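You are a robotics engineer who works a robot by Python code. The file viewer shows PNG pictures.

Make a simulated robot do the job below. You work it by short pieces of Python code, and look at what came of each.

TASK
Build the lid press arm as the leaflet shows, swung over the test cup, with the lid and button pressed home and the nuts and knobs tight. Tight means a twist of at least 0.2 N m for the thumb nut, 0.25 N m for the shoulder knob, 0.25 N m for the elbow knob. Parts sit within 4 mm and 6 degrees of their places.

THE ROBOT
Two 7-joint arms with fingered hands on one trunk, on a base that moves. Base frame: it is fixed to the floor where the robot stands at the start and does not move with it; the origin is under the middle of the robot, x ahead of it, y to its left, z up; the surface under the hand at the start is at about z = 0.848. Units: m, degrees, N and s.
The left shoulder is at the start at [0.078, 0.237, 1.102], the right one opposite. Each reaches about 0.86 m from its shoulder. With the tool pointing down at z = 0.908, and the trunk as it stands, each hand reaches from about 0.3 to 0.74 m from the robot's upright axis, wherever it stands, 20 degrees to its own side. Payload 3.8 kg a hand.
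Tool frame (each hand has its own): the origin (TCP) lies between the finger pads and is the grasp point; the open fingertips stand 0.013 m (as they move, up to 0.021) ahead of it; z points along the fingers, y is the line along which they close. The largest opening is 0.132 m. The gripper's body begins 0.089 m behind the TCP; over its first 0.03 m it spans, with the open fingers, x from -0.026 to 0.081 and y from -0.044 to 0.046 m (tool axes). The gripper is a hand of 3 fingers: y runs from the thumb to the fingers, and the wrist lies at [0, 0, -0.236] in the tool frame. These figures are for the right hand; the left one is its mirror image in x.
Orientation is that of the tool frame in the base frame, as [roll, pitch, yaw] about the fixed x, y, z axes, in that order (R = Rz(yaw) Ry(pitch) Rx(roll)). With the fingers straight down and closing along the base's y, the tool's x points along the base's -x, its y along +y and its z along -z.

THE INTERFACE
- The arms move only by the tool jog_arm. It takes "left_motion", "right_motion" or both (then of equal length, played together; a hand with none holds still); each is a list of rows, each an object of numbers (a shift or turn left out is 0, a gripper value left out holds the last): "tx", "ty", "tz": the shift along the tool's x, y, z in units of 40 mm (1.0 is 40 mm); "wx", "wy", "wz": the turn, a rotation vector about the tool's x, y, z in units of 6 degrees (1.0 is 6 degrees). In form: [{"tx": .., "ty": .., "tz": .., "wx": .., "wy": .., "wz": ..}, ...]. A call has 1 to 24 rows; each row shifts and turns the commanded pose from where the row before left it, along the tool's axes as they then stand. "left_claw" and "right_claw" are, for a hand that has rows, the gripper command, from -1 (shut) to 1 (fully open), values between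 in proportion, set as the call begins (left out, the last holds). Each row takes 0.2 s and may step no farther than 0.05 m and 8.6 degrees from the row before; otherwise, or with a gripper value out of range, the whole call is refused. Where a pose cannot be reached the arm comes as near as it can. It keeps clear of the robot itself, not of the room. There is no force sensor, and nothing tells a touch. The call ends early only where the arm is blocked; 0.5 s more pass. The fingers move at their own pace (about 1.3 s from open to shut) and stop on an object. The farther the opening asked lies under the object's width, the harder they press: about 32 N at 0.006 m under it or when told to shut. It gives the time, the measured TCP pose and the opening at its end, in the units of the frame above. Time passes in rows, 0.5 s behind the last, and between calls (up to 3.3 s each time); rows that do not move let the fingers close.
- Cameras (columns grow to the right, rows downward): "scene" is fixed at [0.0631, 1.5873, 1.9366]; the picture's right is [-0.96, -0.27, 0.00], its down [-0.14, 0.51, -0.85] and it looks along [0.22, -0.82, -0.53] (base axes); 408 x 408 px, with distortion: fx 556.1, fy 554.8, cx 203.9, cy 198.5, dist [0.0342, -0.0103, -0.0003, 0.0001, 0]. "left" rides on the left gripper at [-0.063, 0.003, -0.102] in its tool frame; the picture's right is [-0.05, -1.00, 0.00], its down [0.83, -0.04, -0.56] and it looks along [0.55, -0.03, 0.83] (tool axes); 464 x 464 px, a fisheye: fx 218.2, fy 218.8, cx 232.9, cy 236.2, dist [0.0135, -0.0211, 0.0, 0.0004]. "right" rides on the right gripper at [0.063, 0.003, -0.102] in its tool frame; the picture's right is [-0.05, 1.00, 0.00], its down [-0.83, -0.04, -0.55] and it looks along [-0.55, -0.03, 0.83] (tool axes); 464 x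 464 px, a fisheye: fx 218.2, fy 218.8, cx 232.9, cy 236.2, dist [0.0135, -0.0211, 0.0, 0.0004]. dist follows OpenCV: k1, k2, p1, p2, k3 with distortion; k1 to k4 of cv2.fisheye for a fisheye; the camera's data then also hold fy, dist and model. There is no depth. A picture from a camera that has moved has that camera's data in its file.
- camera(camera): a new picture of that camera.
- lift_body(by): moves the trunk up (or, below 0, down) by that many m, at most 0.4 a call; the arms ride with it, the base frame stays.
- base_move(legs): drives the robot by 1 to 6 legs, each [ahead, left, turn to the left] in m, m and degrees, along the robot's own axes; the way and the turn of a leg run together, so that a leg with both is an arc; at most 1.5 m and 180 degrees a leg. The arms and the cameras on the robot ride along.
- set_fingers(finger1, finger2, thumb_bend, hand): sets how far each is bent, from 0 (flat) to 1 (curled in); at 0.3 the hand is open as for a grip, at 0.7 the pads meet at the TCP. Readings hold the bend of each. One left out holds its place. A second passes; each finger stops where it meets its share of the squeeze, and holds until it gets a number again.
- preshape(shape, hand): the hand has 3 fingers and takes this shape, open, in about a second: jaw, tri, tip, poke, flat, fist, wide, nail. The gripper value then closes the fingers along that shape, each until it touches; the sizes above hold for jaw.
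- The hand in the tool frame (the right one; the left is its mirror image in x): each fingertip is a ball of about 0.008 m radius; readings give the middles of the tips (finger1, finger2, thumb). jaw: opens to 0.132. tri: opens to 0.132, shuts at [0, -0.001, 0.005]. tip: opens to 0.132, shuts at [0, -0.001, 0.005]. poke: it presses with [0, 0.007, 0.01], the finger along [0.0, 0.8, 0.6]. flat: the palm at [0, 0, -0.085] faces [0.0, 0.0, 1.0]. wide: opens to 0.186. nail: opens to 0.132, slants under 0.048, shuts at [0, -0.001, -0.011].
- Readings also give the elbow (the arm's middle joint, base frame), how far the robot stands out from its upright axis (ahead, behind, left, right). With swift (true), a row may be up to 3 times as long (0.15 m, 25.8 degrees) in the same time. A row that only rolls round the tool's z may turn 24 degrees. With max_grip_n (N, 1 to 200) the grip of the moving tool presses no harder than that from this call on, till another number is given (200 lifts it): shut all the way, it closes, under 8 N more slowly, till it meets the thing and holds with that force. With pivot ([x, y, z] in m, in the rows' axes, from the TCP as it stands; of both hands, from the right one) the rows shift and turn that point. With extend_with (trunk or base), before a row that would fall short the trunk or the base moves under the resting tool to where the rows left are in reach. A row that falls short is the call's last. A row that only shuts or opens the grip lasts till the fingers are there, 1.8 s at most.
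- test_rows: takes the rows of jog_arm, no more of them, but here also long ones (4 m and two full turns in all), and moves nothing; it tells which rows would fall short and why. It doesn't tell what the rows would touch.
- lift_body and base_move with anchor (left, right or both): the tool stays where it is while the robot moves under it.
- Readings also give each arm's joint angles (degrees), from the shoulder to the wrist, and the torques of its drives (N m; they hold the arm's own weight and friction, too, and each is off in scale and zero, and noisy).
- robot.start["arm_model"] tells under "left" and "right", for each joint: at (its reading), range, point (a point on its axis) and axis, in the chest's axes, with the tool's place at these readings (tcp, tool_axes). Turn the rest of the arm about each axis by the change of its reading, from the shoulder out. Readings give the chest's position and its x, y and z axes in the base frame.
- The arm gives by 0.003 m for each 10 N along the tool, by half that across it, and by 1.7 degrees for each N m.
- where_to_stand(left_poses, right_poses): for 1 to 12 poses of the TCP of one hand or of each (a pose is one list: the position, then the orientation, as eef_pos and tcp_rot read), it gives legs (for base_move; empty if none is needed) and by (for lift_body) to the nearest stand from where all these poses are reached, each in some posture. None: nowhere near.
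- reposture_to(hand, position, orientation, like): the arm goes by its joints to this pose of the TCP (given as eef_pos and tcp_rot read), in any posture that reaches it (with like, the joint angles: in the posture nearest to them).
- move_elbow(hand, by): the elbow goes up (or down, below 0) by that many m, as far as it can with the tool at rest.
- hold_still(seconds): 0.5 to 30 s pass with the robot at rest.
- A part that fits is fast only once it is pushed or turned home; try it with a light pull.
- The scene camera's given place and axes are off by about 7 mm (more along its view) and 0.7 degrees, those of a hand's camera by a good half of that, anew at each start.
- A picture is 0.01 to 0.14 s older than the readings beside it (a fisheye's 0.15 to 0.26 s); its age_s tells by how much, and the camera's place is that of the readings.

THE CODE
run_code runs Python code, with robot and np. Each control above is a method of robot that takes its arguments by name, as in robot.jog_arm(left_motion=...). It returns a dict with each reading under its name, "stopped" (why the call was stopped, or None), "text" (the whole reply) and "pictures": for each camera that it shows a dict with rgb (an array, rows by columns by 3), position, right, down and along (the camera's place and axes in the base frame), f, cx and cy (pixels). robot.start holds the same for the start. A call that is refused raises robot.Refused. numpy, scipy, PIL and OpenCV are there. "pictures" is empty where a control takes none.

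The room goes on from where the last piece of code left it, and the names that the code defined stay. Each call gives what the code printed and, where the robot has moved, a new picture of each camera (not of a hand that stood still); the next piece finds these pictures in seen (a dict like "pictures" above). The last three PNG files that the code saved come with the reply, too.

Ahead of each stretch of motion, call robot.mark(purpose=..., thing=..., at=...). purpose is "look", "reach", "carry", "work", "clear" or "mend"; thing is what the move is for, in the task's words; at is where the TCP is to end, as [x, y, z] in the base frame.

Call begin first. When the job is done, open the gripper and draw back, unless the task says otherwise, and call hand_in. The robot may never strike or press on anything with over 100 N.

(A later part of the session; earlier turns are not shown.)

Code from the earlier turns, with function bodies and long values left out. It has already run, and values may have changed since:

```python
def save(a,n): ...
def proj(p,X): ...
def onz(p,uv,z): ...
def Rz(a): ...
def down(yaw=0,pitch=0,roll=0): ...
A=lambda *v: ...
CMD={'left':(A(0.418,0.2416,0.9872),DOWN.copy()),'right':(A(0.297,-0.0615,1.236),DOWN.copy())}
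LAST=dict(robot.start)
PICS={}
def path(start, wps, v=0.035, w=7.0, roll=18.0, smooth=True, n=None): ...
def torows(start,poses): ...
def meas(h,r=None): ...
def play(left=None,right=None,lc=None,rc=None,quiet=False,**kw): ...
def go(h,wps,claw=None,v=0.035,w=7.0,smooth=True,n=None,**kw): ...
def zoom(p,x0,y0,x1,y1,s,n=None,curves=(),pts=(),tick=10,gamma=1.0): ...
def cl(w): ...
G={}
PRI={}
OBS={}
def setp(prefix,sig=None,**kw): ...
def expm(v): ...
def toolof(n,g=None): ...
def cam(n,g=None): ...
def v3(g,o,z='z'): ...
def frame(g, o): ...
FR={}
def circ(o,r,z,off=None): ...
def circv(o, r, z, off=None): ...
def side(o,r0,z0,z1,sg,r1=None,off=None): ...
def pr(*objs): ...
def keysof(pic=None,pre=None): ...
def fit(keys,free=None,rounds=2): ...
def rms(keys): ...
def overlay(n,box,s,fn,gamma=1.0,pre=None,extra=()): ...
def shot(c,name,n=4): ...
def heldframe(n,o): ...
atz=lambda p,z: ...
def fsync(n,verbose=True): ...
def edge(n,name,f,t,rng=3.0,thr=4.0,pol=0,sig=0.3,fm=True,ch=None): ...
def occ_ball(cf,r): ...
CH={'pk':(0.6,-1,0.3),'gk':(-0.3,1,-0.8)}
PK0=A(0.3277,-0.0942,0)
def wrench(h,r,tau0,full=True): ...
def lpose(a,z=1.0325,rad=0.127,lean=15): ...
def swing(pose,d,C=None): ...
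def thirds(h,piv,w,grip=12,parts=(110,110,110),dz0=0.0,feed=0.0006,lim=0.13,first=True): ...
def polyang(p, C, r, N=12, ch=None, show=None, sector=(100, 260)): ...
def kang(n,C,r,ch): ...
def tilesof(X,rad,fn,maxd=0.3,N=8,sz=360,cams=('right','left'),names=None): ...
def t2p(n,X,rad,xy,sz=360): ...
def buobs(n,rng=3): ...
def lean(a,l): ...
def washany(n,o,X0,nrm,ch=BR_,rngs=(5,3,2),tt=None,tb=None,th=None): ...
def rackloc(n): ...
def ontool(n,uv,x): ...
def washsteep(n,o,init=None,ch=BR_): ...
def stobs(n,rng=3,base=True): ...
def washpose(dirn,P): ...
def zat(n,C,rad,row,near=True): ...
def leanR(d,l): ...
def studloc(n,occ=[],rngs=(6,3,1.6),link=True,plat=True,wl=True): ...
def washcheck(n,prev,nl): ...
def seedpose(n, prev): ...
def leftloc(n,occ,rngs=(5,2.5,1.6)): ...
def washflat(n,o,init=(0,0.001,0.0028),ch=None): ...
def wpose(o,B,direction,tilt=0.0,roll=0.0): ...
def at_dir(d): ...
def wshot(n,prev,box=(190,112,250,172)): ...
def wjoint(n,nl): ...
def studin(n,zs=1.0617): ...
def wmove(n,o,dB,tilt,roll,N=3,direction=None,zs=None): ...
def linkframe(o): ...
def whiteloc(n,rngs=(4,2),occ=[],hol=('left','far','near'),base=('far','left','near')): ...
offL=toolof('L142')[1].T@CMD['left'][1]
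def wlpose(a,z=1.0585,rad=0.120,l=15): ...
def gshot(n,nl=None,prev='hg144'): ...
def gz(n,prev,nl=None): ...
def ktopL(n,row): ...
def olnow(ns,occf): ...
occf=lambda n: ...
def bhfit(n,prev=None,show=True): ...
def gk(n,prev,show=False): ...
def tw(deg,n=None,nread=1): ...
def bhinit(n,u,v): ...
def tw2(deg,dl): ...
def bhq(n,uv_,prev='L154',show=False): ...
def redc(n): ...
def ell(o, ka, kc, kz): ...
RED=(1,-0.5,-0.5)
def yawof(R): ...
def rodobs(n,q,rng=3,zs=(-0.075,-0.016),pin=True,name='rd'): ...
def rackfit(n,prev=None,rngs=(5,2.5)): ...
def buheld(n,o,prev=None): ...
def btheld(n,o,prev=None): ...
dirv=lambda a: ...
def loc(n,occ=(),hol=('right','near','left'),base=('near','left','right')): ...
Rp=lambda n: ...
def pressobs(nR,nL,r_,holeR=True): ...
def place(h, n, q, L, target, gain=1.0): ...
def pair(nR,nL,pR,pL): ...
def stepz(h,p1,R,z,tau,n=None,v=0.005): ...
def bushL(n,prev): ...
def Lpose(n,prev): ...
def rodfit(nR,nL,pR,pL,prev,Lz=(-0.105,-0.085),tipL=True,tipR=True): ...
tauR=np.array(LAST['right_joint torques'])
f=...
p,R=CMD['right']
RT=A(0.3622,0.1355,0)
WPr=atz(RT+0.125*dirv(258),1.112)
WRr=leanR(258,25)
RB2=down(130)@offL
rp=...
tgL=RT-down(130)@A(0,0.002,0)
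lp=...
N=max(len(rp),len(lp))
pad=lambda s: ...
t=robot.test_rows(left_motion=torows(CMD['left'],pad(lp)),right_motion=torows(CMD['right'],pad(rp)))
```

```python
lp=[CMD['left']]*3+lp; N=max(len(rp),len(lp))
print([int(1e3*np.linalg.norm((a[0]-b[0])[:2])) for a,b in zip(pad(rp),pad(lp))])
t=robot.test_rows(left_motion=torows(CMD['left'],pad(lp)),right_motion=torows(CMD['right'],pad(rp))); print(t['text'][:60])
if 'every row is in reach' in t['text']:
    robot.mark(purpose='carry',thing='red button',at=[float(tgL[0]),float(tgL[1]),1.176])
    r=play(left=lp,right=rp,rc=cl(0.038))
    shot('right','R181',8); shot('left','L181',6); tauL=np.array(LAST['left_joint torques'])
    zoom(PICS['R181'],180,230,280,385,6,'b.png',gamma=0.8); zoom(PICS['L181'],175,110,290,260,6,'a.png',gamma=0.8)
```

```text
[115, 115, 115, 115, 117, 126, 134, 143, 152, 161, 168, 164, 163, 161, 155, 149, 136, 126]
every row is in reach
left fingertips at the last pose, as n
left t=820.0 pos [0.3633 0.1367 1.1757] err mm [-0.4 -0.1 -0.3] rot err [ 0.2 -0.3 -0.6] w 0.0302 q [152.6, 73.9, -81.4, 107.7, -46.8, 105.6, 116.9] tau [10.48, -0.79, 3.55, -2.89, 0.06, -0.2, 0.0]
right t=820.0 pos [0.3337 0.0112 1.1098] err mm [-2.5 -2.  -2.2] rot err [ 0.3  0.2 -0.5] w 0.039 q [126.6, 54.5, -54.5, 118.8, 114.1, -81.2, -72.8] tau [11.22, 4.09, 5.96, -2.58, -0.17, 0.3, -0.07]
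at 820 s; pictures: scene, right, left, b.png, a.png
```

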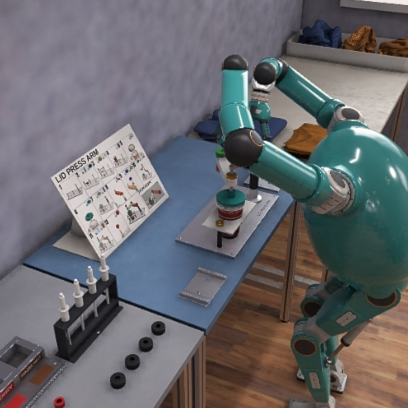

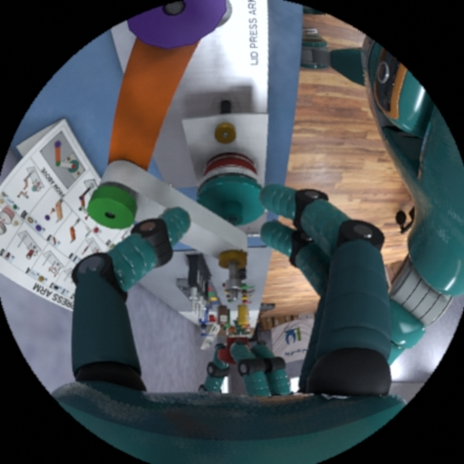

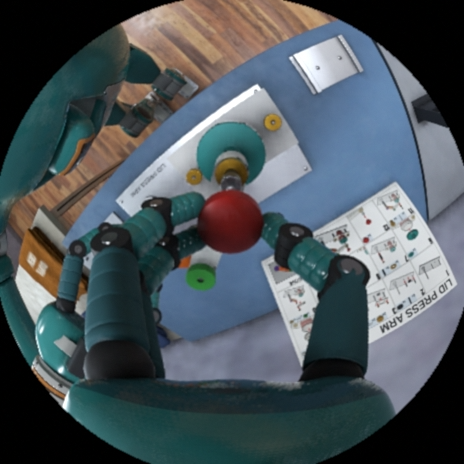

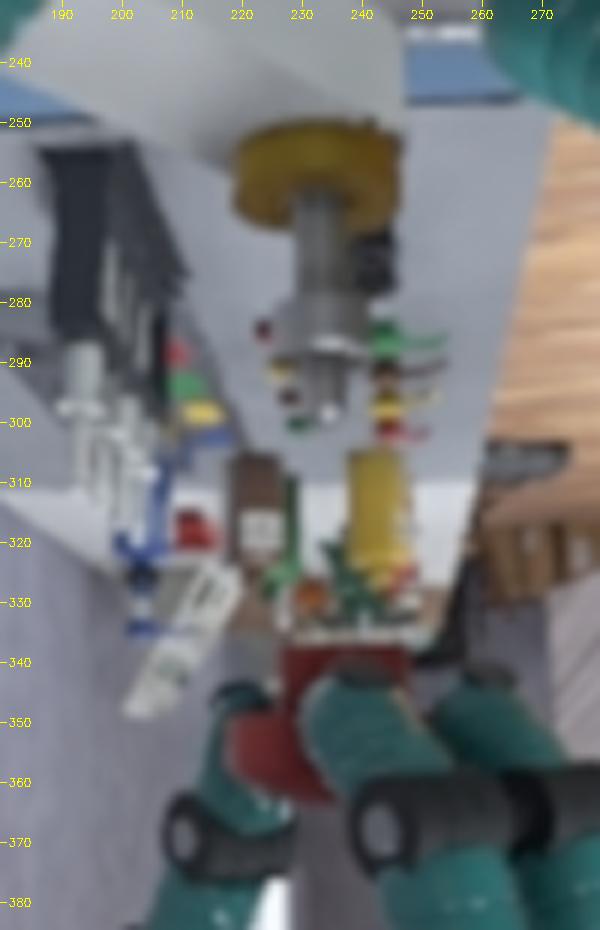

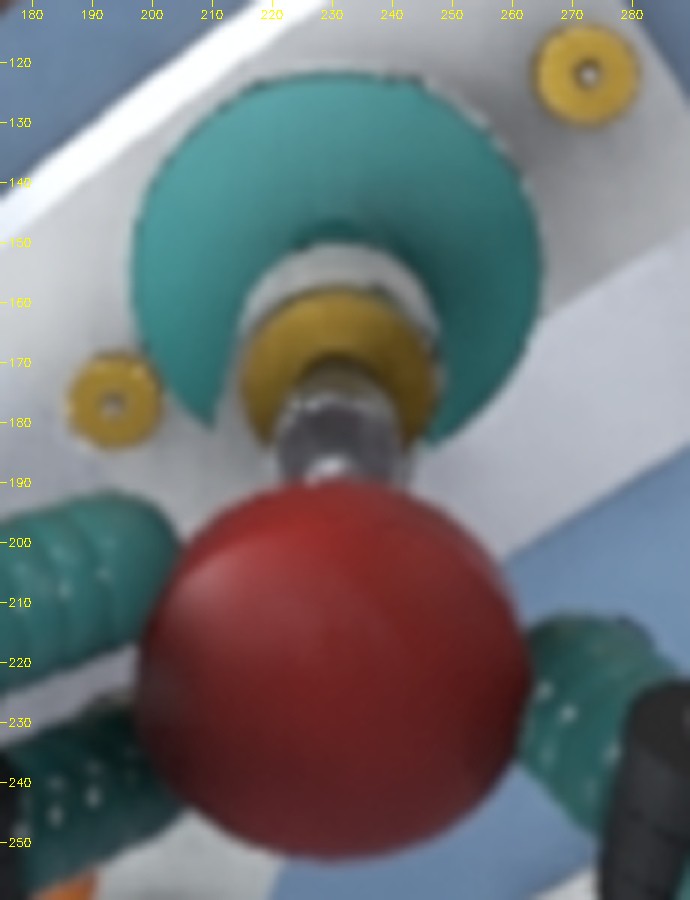

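```python
for n,pv in (('R181',None),('L181',None)):
    h=PICS[n]['cam']
    for k,v in zip(('tx','ty','tz'),(0.0014,0.002,0.0005)): G['p'+n+'.'+k]=v
loc('L181',[occ_ball(lambda:Rp('L181'),0.022)],hol=('left','near','far'),base=('left','near','far'))
loc('R181',[occ_ball(lambda:atz(PK0,1.055),0.03)],hol=('right','near','far'),base=('right','near'))
FR['rS']=lambda g:(A(g['rS.x'],g['rS.y'],g['rS.z']),expm([g['rS.rx'],g['rS.ry'],0]))
setp('rS',x=(0.3624,0.001),y=(0.1355,0.001),z=(1.107,0.002),rx=(0,0.008),ry=(0,0.008))
setp('bS',x=(G['bS.x'],0.001),y=(G['bS.y'],0.001),z=(1.077,0.0003))
def topobs(nR,nL,r_,collarL=True,pin=True):
    if nL:
        n=nL; PICS[n]['occ']=[]
        edge(n,'bS_t',circv('bS','bu.r','bS.z'),np.r_[np.arange(-120,-69,10.),np.arange(70,121,10.)] if collarL else np.r_[-80,-70,70,80.],rng=r_,fm=False,ch=(0,0,1))
        edge(n,'bS_b',circv('bS','bu.r',lambda g:g['bS.z']-0.0091),np.arange(-50,51,10.),rng=r_,fm=False,ch=(0,0,1))
        edge(n,'hb0_o',circv('hb0','hb0.rd',lambda g:g['hb0.zd']-0.0015),np.arange(-110,111,7.),rng=r_,fm=False,ch=(1,-0.6,0))
        if collarL: edge(n,'rS_c',circv('rS','Rd.rc',-0.0005),np.r_[np.arange(-120,-69,10.),np.arange(70,121,10.)],rng=r_,fm=False)
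    if nR:
        n=nR; PICS[n]['occ']=[]
        edge(n,'bS_t',circv('bS','bu.r','bS.z'),np.r_[np.arange(95,150,10.),np.arange(215,266,10.)],rng=r_,fm=False,ch=(1,0,-1))
        edge(n,'bS_b',circv('bS','bu.r',lambda g:g['bS.z']-0.0091),np.arange(-70,71,10.),rng=r_,fm=False,ch=(0,0,1))
        for sg in (1,-1):
            edge(n,'rS_s%d'%sg,side('rS','Rd.r',-0.023,-0.014,sg),np.linspace(0,1,5),rng=r_,fm=False,thr=3)
            edge(n,'rS_c%d'%sg,side('rS','Rd.rc',-0.007,-0.001,sg),np.linspace(0,1,4),rng=r_,fm=False,thr=3,sig=0.6)
            if pin: edge(n,'rS_p%d'%sg,side('rS','Rd.rp',0.004,0.008,sg),np.linspace(0,1,4),rng=r_,fm=False,thr=3)
        edge(n,'rS_cb',circv('rS','Rd.rc',lambda g:-g['Rd.hc']),np.arange(-70,71,14.),rng=r_,fm=False,thr=2.5,sig=0.6)
for r_ in (3,2,1.5):
    topobs('R181','L181',r_); ks=keysof('R181')+keysof('L181'); fit(ks,free=['rS.','bS.','pR181.','pL181.'],rounds=2)
rms(ks); pr('rS','bS','pR181','pL181')
overlay('R181',(195,235,275,375),7,'b.png',gamma=0.7); overlay('L181',(190,115,275,200),9,'a.png',gamma=0.8)
n='R181'; o='kp181'; setp(o,x=(PK0[0],0.002),y=(PK0[1],0.002),z=(1.0615,0.002))
zoom(PICS[n],110,0,250,80,7,'c.png',[proj(cam(n),circ(o,'pk.r',o+'.z')(G,None,np.arange(0,361,5.)))],gamma=0.7)
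```

```text
L181/base_left 22 0.11; L181/base_near 60 0.14; L181/base_far 19 0.12; L181/holS_left 50 0.17; L181/holS_near 46 0.47; L181/holS_far 20 0.54; L181/rack_left 8 0.06
L181 tcp [0.3632 0.1375 1.1792] true-cmd [-0.5  0.7  3.2] rot [ 0.25 -0.26 -0.41]
R181/base_near 25 0.24; R181/holS_right 50 0.70; R181/holS_near 31 0.33; R181/holS_far 20 0.20
R181 tcp [0.3347 0.0104 1.1126] true-cmd [-1.5 -2.9  0.6] rot [ 0.58  0.22 -0.56]
R181/base_near 25 0.32; R181/holS_right 50 0.70; R181/holS_near 31 0.38; R181/holS_far 20 0.36; R181/bS_t 12 0.49; R181/bS_b 15 0.41; R181/rS_s1 5 0.23; R181/rS_c1 3 0.66; R181/rS_p1 3 0.74; R181/rS_s-1 5 0.93; R181/rS_c-1 3 0.26; R181/rS_p-1 4 0.09; R181/rS_cb 10 0.54; L181/base_left 22 0.11; L181/base_near 60 0.14; L181/base_far 19 0.11; L181/holS_left 49 0.16; L181/holS_near 46 0.52; L181/holS_far 20 0.52; L181/rack_left 8 0.06; L181/bS_t 11 0.49; L181/bS_b 11 0.60; L181/hb0_o 32 0.34; L181/rS_c 11 0.60
rS x=362.8(0.2) y=136.0(0.3) z=1108.2(0.4) rx=-1.4(7.9) ry=0.4(6.2)
bS x=362.9(0.2) y=135.8(0.2) z=1077.4(0.2)
pR181 tx=0.8(0.3) ty=-0.4(0.3) tz=2.1(0.3) rx=-1.5(1.4) ry=-0.2(1.1) rz=-3.7(1.2)
pL181 tx=-0.5(0.2) ty=-0.5(0.2) tz=2.6(0.3) rx=-0.1(0.9) ry=1.2(0.8) rz=2.8(0.9)
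at 820 s; pictures: b.png, a.png, c.png
```

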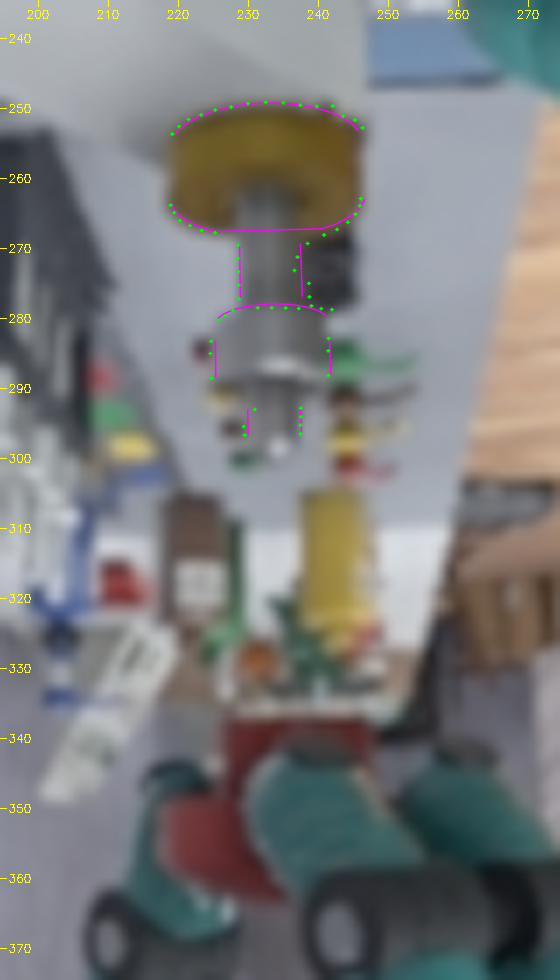

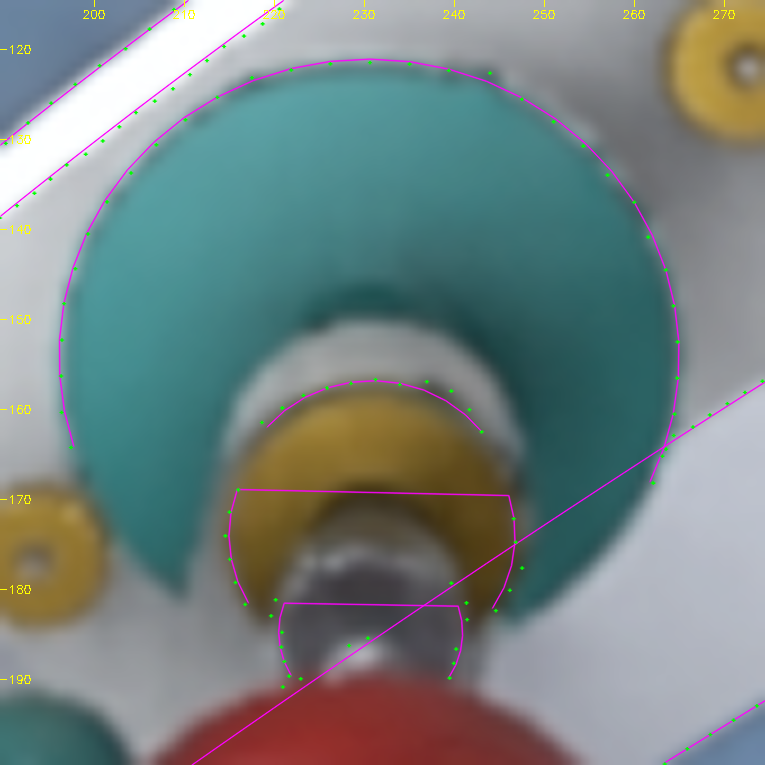

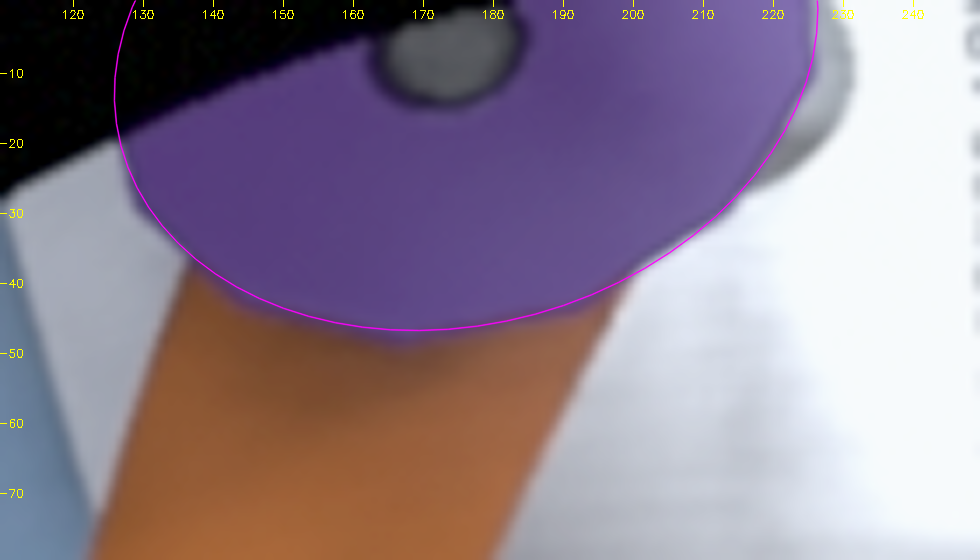

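```python
c=cam('R181'); Pq=np.array([np.ravel(onz(c,A(*u),1.0605)) for u in ((129.3,29.5),(144,43.7),(167,49),(192,44.3),(214,29.5),(226,9))])
B=np.c_[2*Pq[:,:2],np.ones(6)]; x=np.linalg.lstsq(B,(Pq[:,:2]**2).sum(1),rcond=None)[0]; print(x[:2],np.sqrt(x[2]+x[:2]@x[:2]),(np.degrees(np.arctan2(Pq[:,1]-x[1],Pq[:,0]-x[0]))%30).round(1))
setp('Bt',rs=(0.0105,0.002),hs=(0.016,0.001),hh=(0.008,0.003))
def btfit(nL,nR,prev,free_shape=False,side_=True):
    o='ht'+nL[1:]; setp(o,**{k:(G[prev+'.'+k],0.001 if k in 'xyz' else 0.015) for k in ('x','y','z','rx','ry')}); q=heldframe(nL,o); PICS[nL]['occ']=[]
    for r_ in (3,1.6):
        edge(nL,o+'_o',ell(q,'bt.a0','bt.c0',0),np.arange(-100,101,10.),rng=r_,ch=RED,fm=False)
        edge(nL,o+'_b',circv(q,'Bt.rb',0.840-G['bt.z']),np.arange(-40,41,10.),rng=r_,ch=RED,fm=False)
        fit(keysof(nL,o+'_'),free=[o+'.'],rounds=2)
    rms(keysof(nL,o+'_')); pr(o); O,M=frame(G,q); foot=O-M[:,2]*G['Bt.hs']
    print('foot',foot.round(4),'tilt',np.degrees(M[:2,2]).round(2),'foot-collar top',((foot-v3(G,'rS'))*1e3).round(1)); return q
q=btfit('L181','R181','ht167')
c=cam('R181'); O,M=frame(G,q); cv=[proj(c,circ(q,r,z)(G,None,np.arange(0,361,10.))) for r,z in ((0.0192,0),(0.0105,-0.016),(0.0192,-0.008))]
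pp=dict(PICS['R181']); zoom(pp,205,320,275,380,12,'b.png',cv,gamma=0.6); zoom(pp,205,320,275,380,12,'a.png',gamma=0.6)
```

```text
[ 0.3284 -0.0935] 0.02412944196766594 [2.5 2.4 2.7 2.9 4.7 5.6]
L181/ht181_o 20 0.32; L181/ht181_b 9 0.35
ht181 x=0.1(0.2) y=1.6(0.1) z=2.6(0.2) rx=-5.2(11.8) ry=-1.3(13.9)
foot [0.3625 0.1364 1.1604] tilt [ 0.04 -0.14] foot-collar top [-0.3  0.4 52.2]
at 820 s; pictures: b.png, a.png
```

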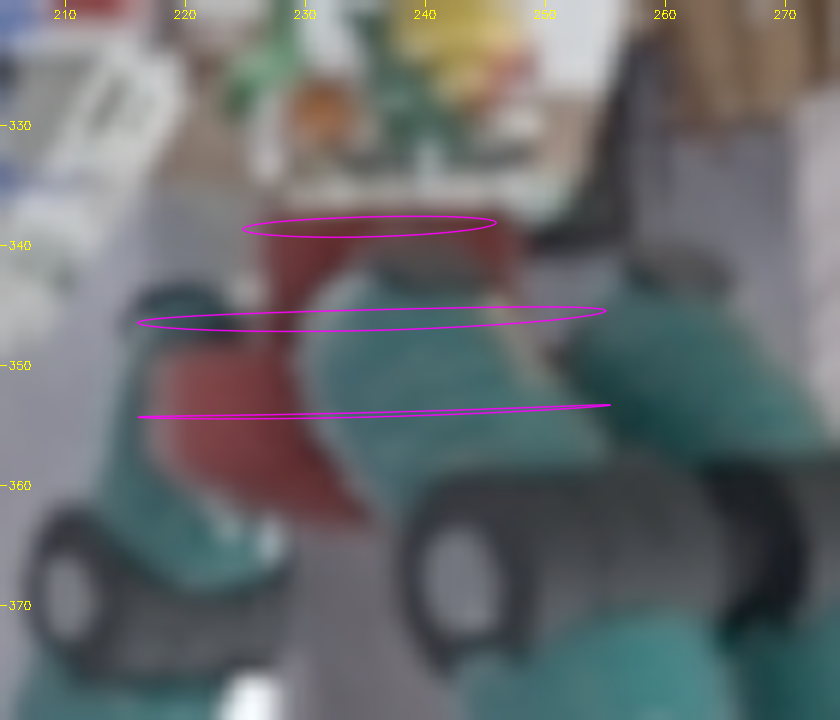

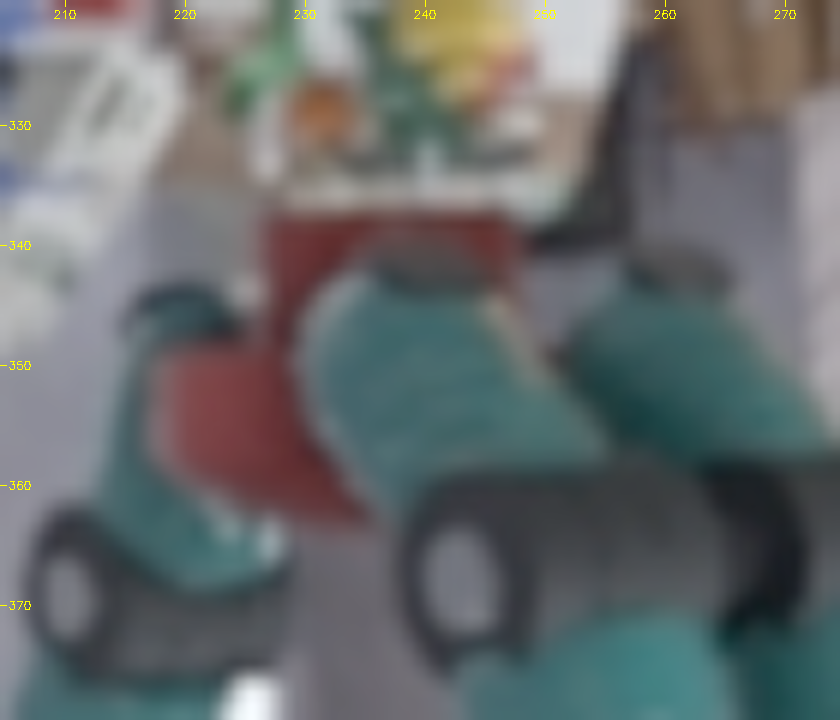

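```python
def pkang(n):
    c=cam(n); o='kq'; setp(o,x=(PK0[0],0.004),y=(PK0[1],0.004),z=(1.0612,0.0005)); old=PICS[n].get('occ',[]); PICS[n]['occ']=[]
    u=proj(c,atz(PK0,1.061)[None])[0]
    if not (20<u[0]<444 and 20<u[1]<370) : return None
    try:
        for r_ in (5,2):
            edge(n,o+'_t',circv(o,'pk.r',lambda g:g[o+'.z']-0.0008),np.arange(95,266,5.),rng=r_,ch=CH['pk'],fm=False,thr=12)
            fit(keysof(n,o+'_'),free=[o+'.'],rounds=2)
        m=len(OBS[(n,o+'_t')]['t']); res=[polyang(c,v3(G,o)-A(0,0,0.0008),G['pk.r'],ch=CH['pk'],sector=s) for s in ((100,260),(135,225))]
    except Exception as e: return str(e)
    finally:
        OBS.pop((n,o+'_t'),None); PICS[n]['occ']=old
    return m,round(np.linalg.norm(c['position']-atz(PK0,1.061)),3),np.round(res,2).tolist()
for n in ['R%d'%i for i in list(range(106,119))+[136,137]+list(range(143,152))+list(range(158,172))+list(range(176,181))]+['L128','L129','L130','L133','L134','L138','L139','L141']:
    if n in PICS:
        x=pkang(n)
        if x is not None and not isinstance(x,str) and x[0]>12: print(n,x)
```

```text
R106 (13, np.float64(0.117), [[11.06, 0.32, 0.07], [11.66, 0.33, 0.05]])
R158 (17, np.float64(0.23), [[22.69, 0.16, 0.16], [19.56, 0.19, 0.14]])
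R159 (19, np.float64(0.235), [[27.44, 0.44, 0.12], [26.84, 0.52, 0.12]])
R160 (13, np.float64(0.232), [[1.13, 0.21, 0.15], [28.89, 0.5, 0.14]])
R161 (14, np.float64(0.232), [[4.31, 0.23, 0.17], [6.53, 0.22, 0.26]])
R162 (14, np.float64(0.233), [[2.44, 0.41, 0.14], [1.19, 0.42, 0.19]])
R168 (22, np.float64(0.297), [[6.31, 0.51, 0.23], [4.77, 0.44, 0.14]])
R176 (30, np.float64(0.347), [[2.62, 0.13, 0.07], [3.61, 0.17, 0.07]])
R177 (34, np.float64(0.335), [[2.8, 0.12, 0.12], [3.3, 0.2, 0.06]])
R178 (35, np.float64(0.298), [[5.64, 0.13, 0.13], [1.7, 0.1, 0.1]])
R179 (21, np.float64(0.286), [[4.32, 0.21, 0.2], [5.34, 0.2, 0.13]])
R180 (15, np.float64(0.284), [[4.81, 0.18, 0.19], [5.71, 0.15, 0.18]])
at 820 s; pictures: none, as the robot has not moved
```

```python
for n in ['R%d'%i for i in range(106,119)]:
    if n not in PICS: continue
    c=cam(n); p,T_=toolof(n)
    if np.linalg.norm(p[:2]-PK0[:2])>0.02: print(n,'elsewhere',p.round(3)); continue
    out=[]
    for s in ((140,220),(150,210)):
        out.append(np.round(polyang(c,atz(PK0,1.0605),G['pk.r'],ch=CH['pk'],sector=s),2).tolist())
    print(n,p.round(4),round(yawof(T_),1),out)
tl=[zoom(PICS[n],170,160,290,280,4,None,gamma=0.8,tick=0) for n in ('R113','R114','R115','R116','R117','R118') if n in PICS]
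save(np.vstack([np.hstack(tl[:3]),np.hstack(tl[3:6])]),'a.png')
```

```text
R106 [ 0.3277 -0.0937  1.0613] 159.7 [[11.67, 0.34, 0.05], [11.69, 0.35, 0.04]]
R107 [ 0.3285 -0.0944  1.0623] 50.1 [[5.76, 0.26, 0.12], [4.77, 0.33, 0.09]]
R109 [ 0.3296 -0.0891  1.0604] 35.6 [[8.66, 0.25, 0.07], [8.62, 0.25, 0.07]]
R110 [ 0.3281 -0.0932  1.0595] 35.1 [[7.29, 0.31, 0.05], [7.5, 0.33, 0.08]]
R111 [ 0.329  -0.0941  1.0592] 35.2 [[4.38, 0.3, 0.08], [3.26, 0.34, 0.09]]
R112 [ 0.3275 -0.0927  1.0596] 28.8 [[7.93, 0.35, 0.08], [8.37, 0.39, 0.07]]
R113 [ 0.326  -0.0933  1.0595] 23.4 [[7.82, 0.36, 0.07], [8.86, 0.38, 0.05]]
R114 elsewhere [ 0.27  -0.342  0.894]
R115 elsewhere [ 0.273 -0.342  0.862]
R116 elsewhere [ 0.273 -0.342  0.862]
R117 elsewhere [ 0.273 -0.343  0.863]
R118 elsewhere [ 0.273 -0.343  0.891]
at 820 s; pictures: a.png
```

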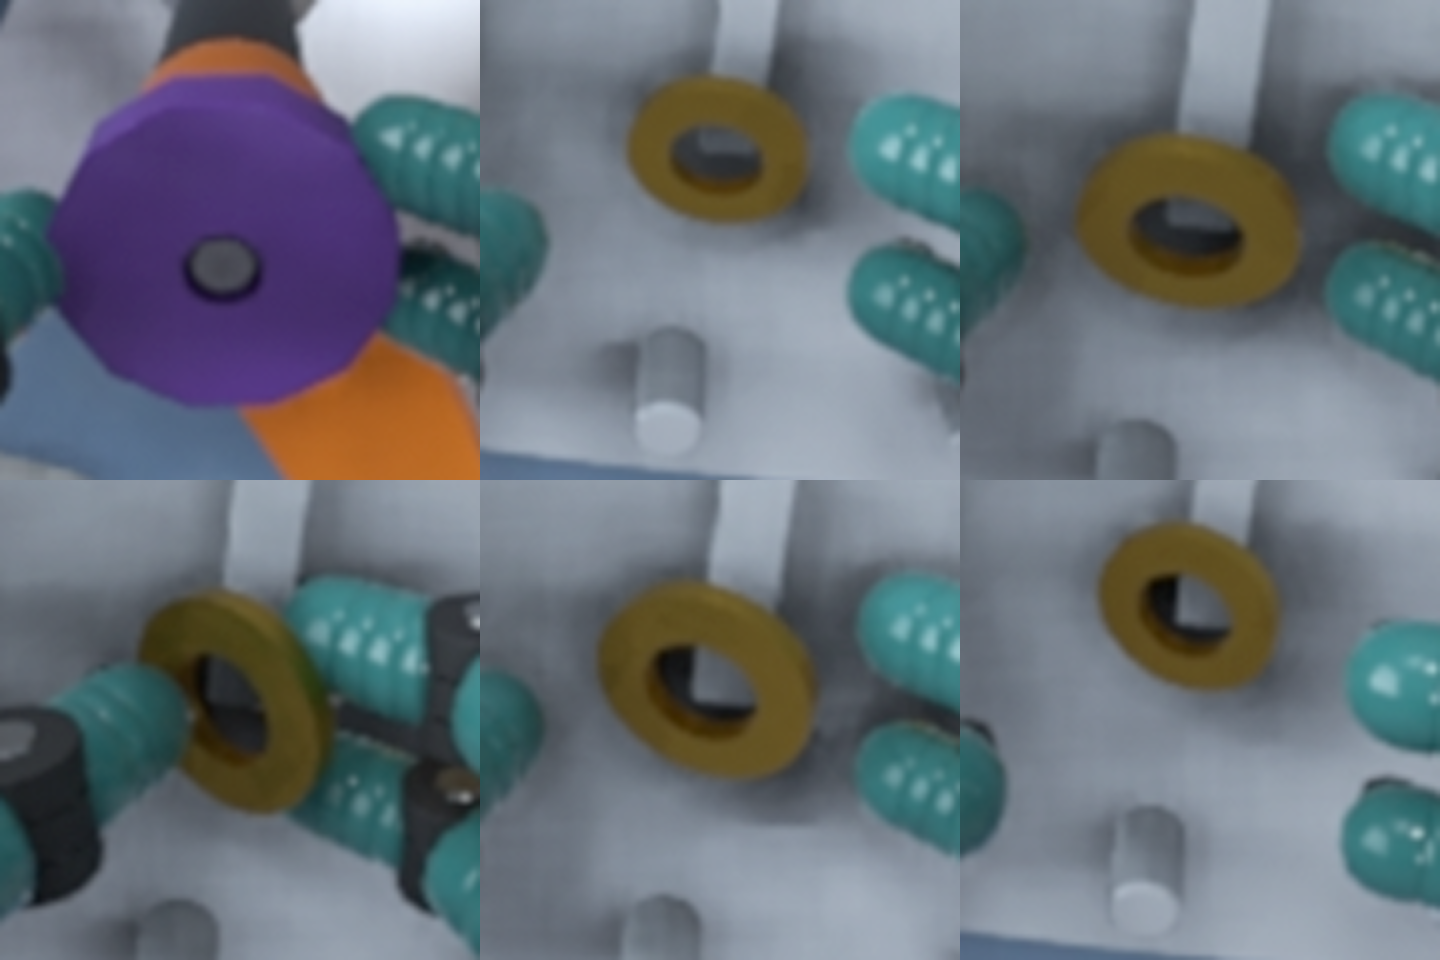

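```python
def btfit2(nL,nR,prev,shape=False,zs=(-0.0148,-0.0105)):
    o='ht'+nL[1:]; setp(o,**{k:(G[prev+'.'+k],0.002 if k in 'xyz' else 0.012) for k in ('x','y','z','rx','ry')}); q=heldframe(nL,o); PICS[nL]['occ']=[]
    for r_ in (3.5,2,1.6):
        edge(nL,o+'_o',ell(q,'bt.a0','bt.c0',0),np.arange(-100,101,10.),rng=r_,ch=RED,fm=False,sig=0.5)
        edge(nL,o+'_b',circv(q,'Bt.rh',lambda g:-g['Bt.hh']),np.arange(-40,41,10.),rng=r_,ch=RED,fm=False,sig=0.5)
        for sg in (1,-1): edge(nR,o+'_s%d'%sg,side(q,'Bt.rs',zs[0],zs[1],sg),np.linspace(0,1,5),rng=r_,ch=RED,fm=False,sig=0.15)
        edge(nR,o+'_f',circv(q,'Bt.rs',lambda g:-g['Bt.hs']),np.r_[-70,-55,-40,40,55,70.],rng=r_,ch=RED,fm=False)
        ks=keysof(nL)+keysof(nR); fit(ks,free=[o+'.','p'+nL+'.','p'+nR+'.','rS.x','rS.y','bS.x','bS.y']+(['Bt.rs','Bt.hs','Bt.hh','bt.a0','bt.c0'] if shape else []),rounds=2)
    rms([k for k in ks if not k[1].startswith(('base','holS','rack'))]); pr(o,'Bt','bt','rS','p'+nL,'p'+nR); O,M=frame(G,q); foot=O-M[:,2]*G['Bt.hs']
    print('foot',foot.round(4),'tilt',np.degrees(M[:2,2]).round(2),'foot-collar top',((foot-v3(G,'rS'))*1e3).round(1),'true-cmd',((Rp(nL)-CMD['left'][0])*1e3).round(1)); return q
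setp('Bt',rh=(0.0192,0.0001),hh=(0.0075,0.003)); PRI['bt.a0']=(0.0192,0.0002); PRI['bt.c0']=(0.008,0.002)
q=btfit2('L181','R181','ht167',True)
overlay('R181',(205,275,275,370),9,'b.png',gamma=0.7); overlay('L181',(190,145,275,260),8,'a.png',gamma=0.8)
c=cam('R181'); p,T_=toolof('L181'); print([proj(c,(p+T_@A(t[0],t[1]*0.8,0.0135))[None])[0].round(1) for t in LAST['left_fingertips']])
```

```text
L181/bS_t 11 0.49; L181/bS_b 11 0.59; L181/hb0_o 32 0.34; L181/rS_c 11 0.59; L181/ht181_o 20 0.34; L181/ht181_b 9 0.31; R181/bS_t 12 0.51; R181/bS_b 15 0.43; R181/rS_s1 5 0.29; R181/rS_c1 3 0.72; R181/rS_p1 4 0.95; R181/rS_s-1 5 0.92; R181/rS_c-1 3 0.30; R181/rS_p-1 4 0.19; R181/rS_cb 10 0.51; R181/ht181_s1 5 0.17; R181/ht181_s-1 5 0.21; R181/ht181_f 6 0.22
ht181 x=-1.5(0.3) y=1.7(0.1) z=1.8(0.6) rx=-16.3(10.5) ry=-6.9(10.2)
Bt rb=16.7(0.2) rr=18.8(0.4) zr=-0.6(1.1) rs=11.1(0.1) hs=17.2(0.6) hh=5.8(0.8) rh=19.2(0.0)
bt x=593.1(0.2) y=66.0(0.1) z=856.0(0.7) a0=19.2(0.1) c0=9.7(1.4)
rS x=362.8(0.2) y=136.1(0.2) z=1108.2(0.4) rx=-1.4(7.9) ry=0.4(6.2)
pL181 tx=-0.5(0.2) ty=-0.4(0.2) tz=2.5(0.3) rx=-0.4(0.8) ry=1.0(0.8) rz=2.9(0.9)
pR181 tx=0.9(0.3) ty=-0.4(0.3) tz=2.1(0.2) rx=-1.4(1.4) ry=0.2(1.1) rz=-3.4(1.2)
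foot [0.3612 0.1376 1.1601] tilt [0.72 0.04] foot-collar top [-1.6  1.5 51.9] true-cmd [-0.1  0.8  3. ]
[array([256.6, 342. ]), array([236.1, 342.1]), array([225.2, 344.6])]
at 820 s; pictures: b.png, a.png
```

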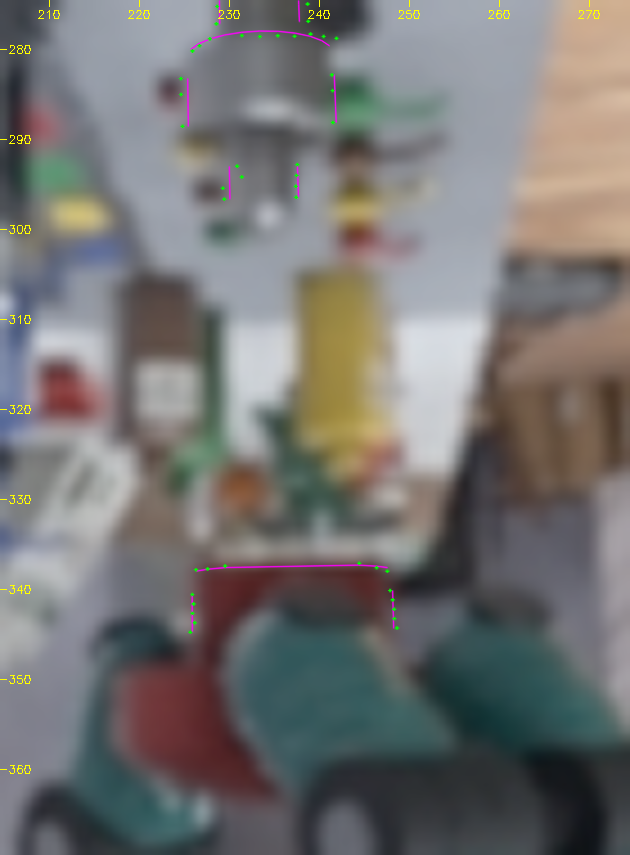

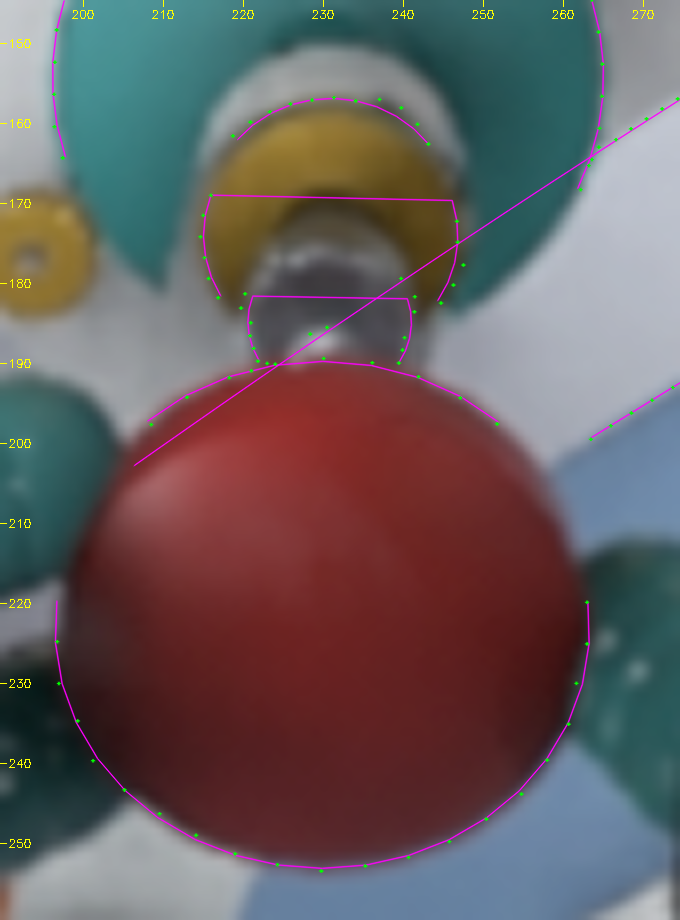

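```python
fsync('L181')
robot.mark(purpose='carry',thing='red button',at=[0.3645,0.136,1.141])
p,R=CMD['left']
r=go('left',[(p+A(0.0015,-0.0013,-0.038),R)],v=0.012)
shot('right','R182',8); shot('left','L182',6); tauL=np.array(LAST['left_joint torques'])
def pairB(nL,nR,pL,pR,prev,pin=True):
    for m,pv in ((nR,pR),(nL,pL)):
        for k in ('tx','ty','tz','rx','ry','rz'): G['p'+m+'.'+k]=G['p'+pv+'.'+k]
    loc(nL,[occ_ball(lambda:Rp(nL),0.022)],hol=('left','near'),base=('left','near','far')); loc(nR,[occ_ball(lambda:atz(PK0,1.055),0.03)],hol=('right','near','far'),base=('right','near'))
    for r_ in (3,1.5):
        topobs(nR,nL,r_,collarL=False,pin=pin); fit(keysof(nR)+keysof(nL),free=['p'+nR+'.','p'+nL+'.'],rounds=2)
    return btfit2(nL,nR,prev)
q=pairB('L182','R182','L181','R181','ht181')
overlay('R182',(205,245,275,340),9,'b.png',gamma=0.7); overlay('L182',(190,135,275,260),7,'a.png',gamma=0.8); zoom(PICS['R182'],205,265,275,340,11,'c.png',gamma=0.7)
```

```text
sync L181 true-cmd [-0.1   0.81  3.04] [ 0.24 -0.19 -0.41]
left t=821.7 pos [0.3633 0.1346 1.1394] err mm [-1.8 -1.7 -1.6] rot err [ 0.1 -0.1 -0.5] w 0.0302 q [149.1, 75.3, -82.0, 113.5, -49.3, 100.7, 118.3] tau [9.92, -1.85, 4.23, -3.32, -0.1, -0.21, 0.03]
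L182/base_left 20 0.12; L182/base_near 60 0.18; L182/base_far 19 0.12; L182/holS_left 50 0.16; L182/holS_near 46 0.38; L182/rack_left 7 0.04
L182 tcp [0.3641 0.1358 1.1408] true-cmd [-1.  -0.5 -0.2] rot [ 0.19 -0.25 -0.4 ]
R182/base_near 25 0.24; R182/holS_right 50 0.72; R182/holS_near 31 0.34; R182/holS_far 20 0.16
R182 tcp [0.3347 0.0103 1.1128] true-cmd [-1.5 -2.9  0.8] rot [ 0.58  0.22 -0.6 ]
L182/bS_t 4 0.65; L182/bS_b 11 0.51; L182/hb0_o 32 0.31; L182/ht182_o 21 0.51; L182/ht182_b 9 0.32; R182/bS_t 12 0.42; R182/bS_b 15 0.59; R182/rS_s1 5 0.11; R182/rS_c1 3 0.43; R182/rS_p1 3 1.03; R182/rS_s-1 4 0.09; R182/rS_c-1 3 0.37; R182/rS_p-1 4 0.16; R182/rS_cb 10 0.69; R182/ht182_s1 4 0.30; R182/ht182_s-1 3 0.96; R182/ht182_f 5 0.83
ht182 x=-1.6(0.1) y=1.6(0.1) z=1.6(0.2) rx=-14.5(11.0) ry=-3.5(9.6)
Bt rb=16.7(0.2) rr=18.8(0.4) zr=-0.6(1.1) rs=11.1(0.1) hs=17.2(0.6) hh=5.8(0.8) rh=19.2(0.0)
bt x=593.1(0.2) y=66.0(0.1) z=856.0(0.7) a0=19.2(0.1) c0=9.7(1.4)
rS x=362.8(0.3) y=136.3(0.7) z=1108.2(0.4) rx=-1.4(7.9) ry=0.4(6.2)
pL182 tx=0.1(0.2) ty=0.1(0.2) tz=2.5(0.2) rx=-0.7(0.8) ry=0.2(0.7) rz=4.1(0.8)
pR182 tx=0.4(0.3) ty=-0.5(0.3) tz=2.5(0.2) rx=-1.5(1.4) ry=-1.6(1.1) rz=-4.1(1.2)
foot [0.3624 0.1358 1.1224] tilt [0.61 0.13] foot-collar top [-0.4 -0.5 14.2] true-cmd [-0.3 -0.7  0.1]
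at 822 s; pictures: scene, left, b.png, a.png, c.png
```

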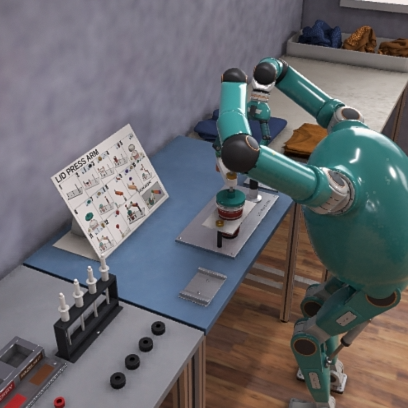

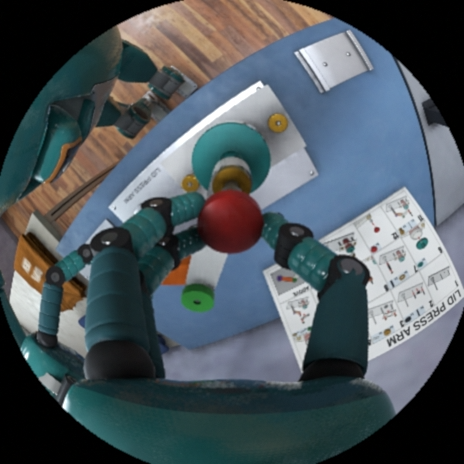

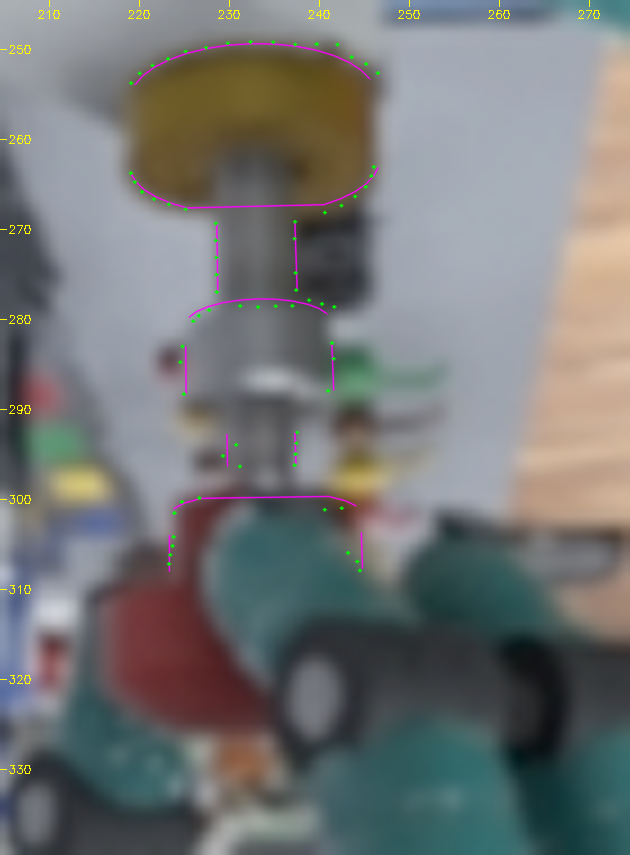

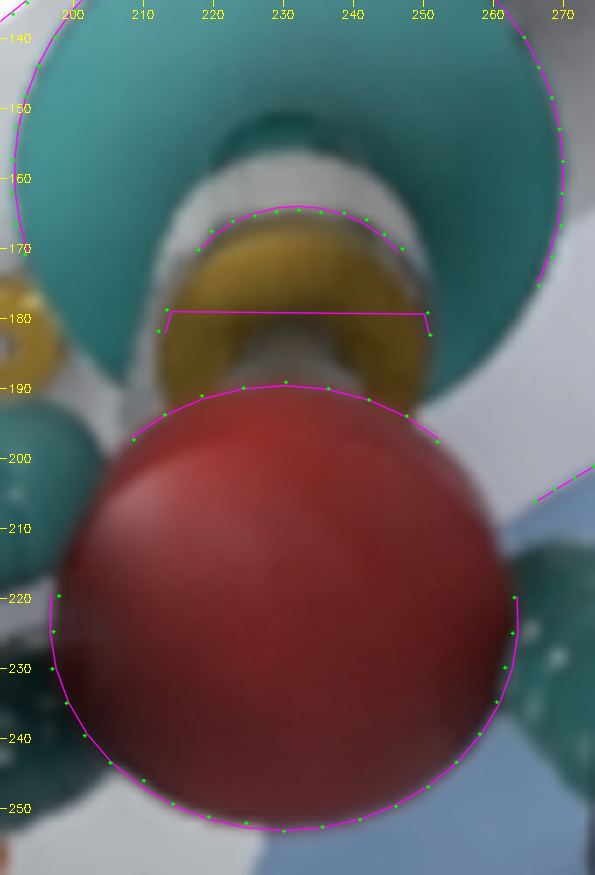

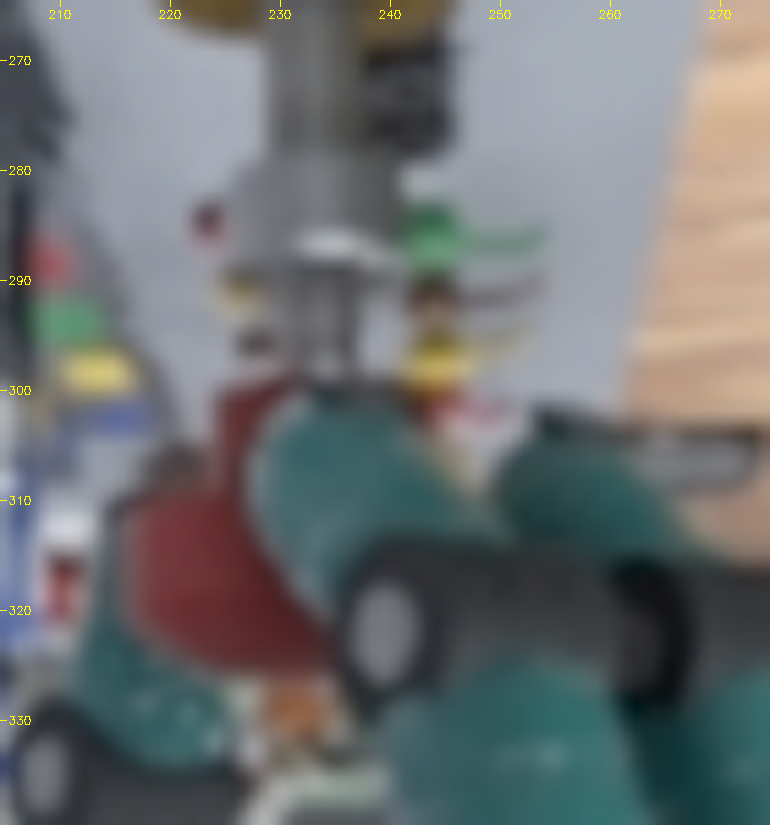

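```python
fsync('L182')
robot.mark(purpose='work',thing='red button',at=[0.3652,0.136,1.126])
p,R=CMD['left']; pB=p+A(0.0004,0.0004,0); zB=p[2]
for dz in (0.0045,0.0075,0.0105,0.013):
    f=stepz('left',pB,R,zB-dz,tauL,n=2 if dz<0.005 else 1)
    if f[2]>6: break
shot('right','R183',8); shot('left','L183',6); print(wrench('left',LAST,tauL,False)[0].round(1),meas('left')[0],LAST['left_fingertips'])
zoom(PICS['R183'],205,245,275,340,9,'b.png',gamma=0.7); zoom(PICS['L183'],190,135,275,260,7,'a.png',gamma=0.8)
```

```text
sync L182 true-cmd [-0.3  -0.67  0.13] [ 0.23 -0.1  -0.4 ]
z 1.1367 F [-0.2 -0.2  1.1] err [-0.3 -0.7 -1.7] w 0.0302
z 1.1337 F [-0.3 -0.2  1.3] err [-0.8 -1.5 -1.8] w 0.0302
z 1.1307 F [-0.3  0.   1.6] err [-1.4 -1.  -2.6] w 0.0302
z 1.1282 F [-0.5  0.2  5. ] err [-0.9 -1.4 -1. ] w 0.0304
[-0.2  0.   4.9] [0.3644 0.1346 1.1271] [[-0.012, 0.0242, 0.0052], [0.0121, 0.0222, 0.0052], [-0.0008, -0.0229, 0.0036]]
at 825 s; pictures: scene, left, b.png, a.png
```

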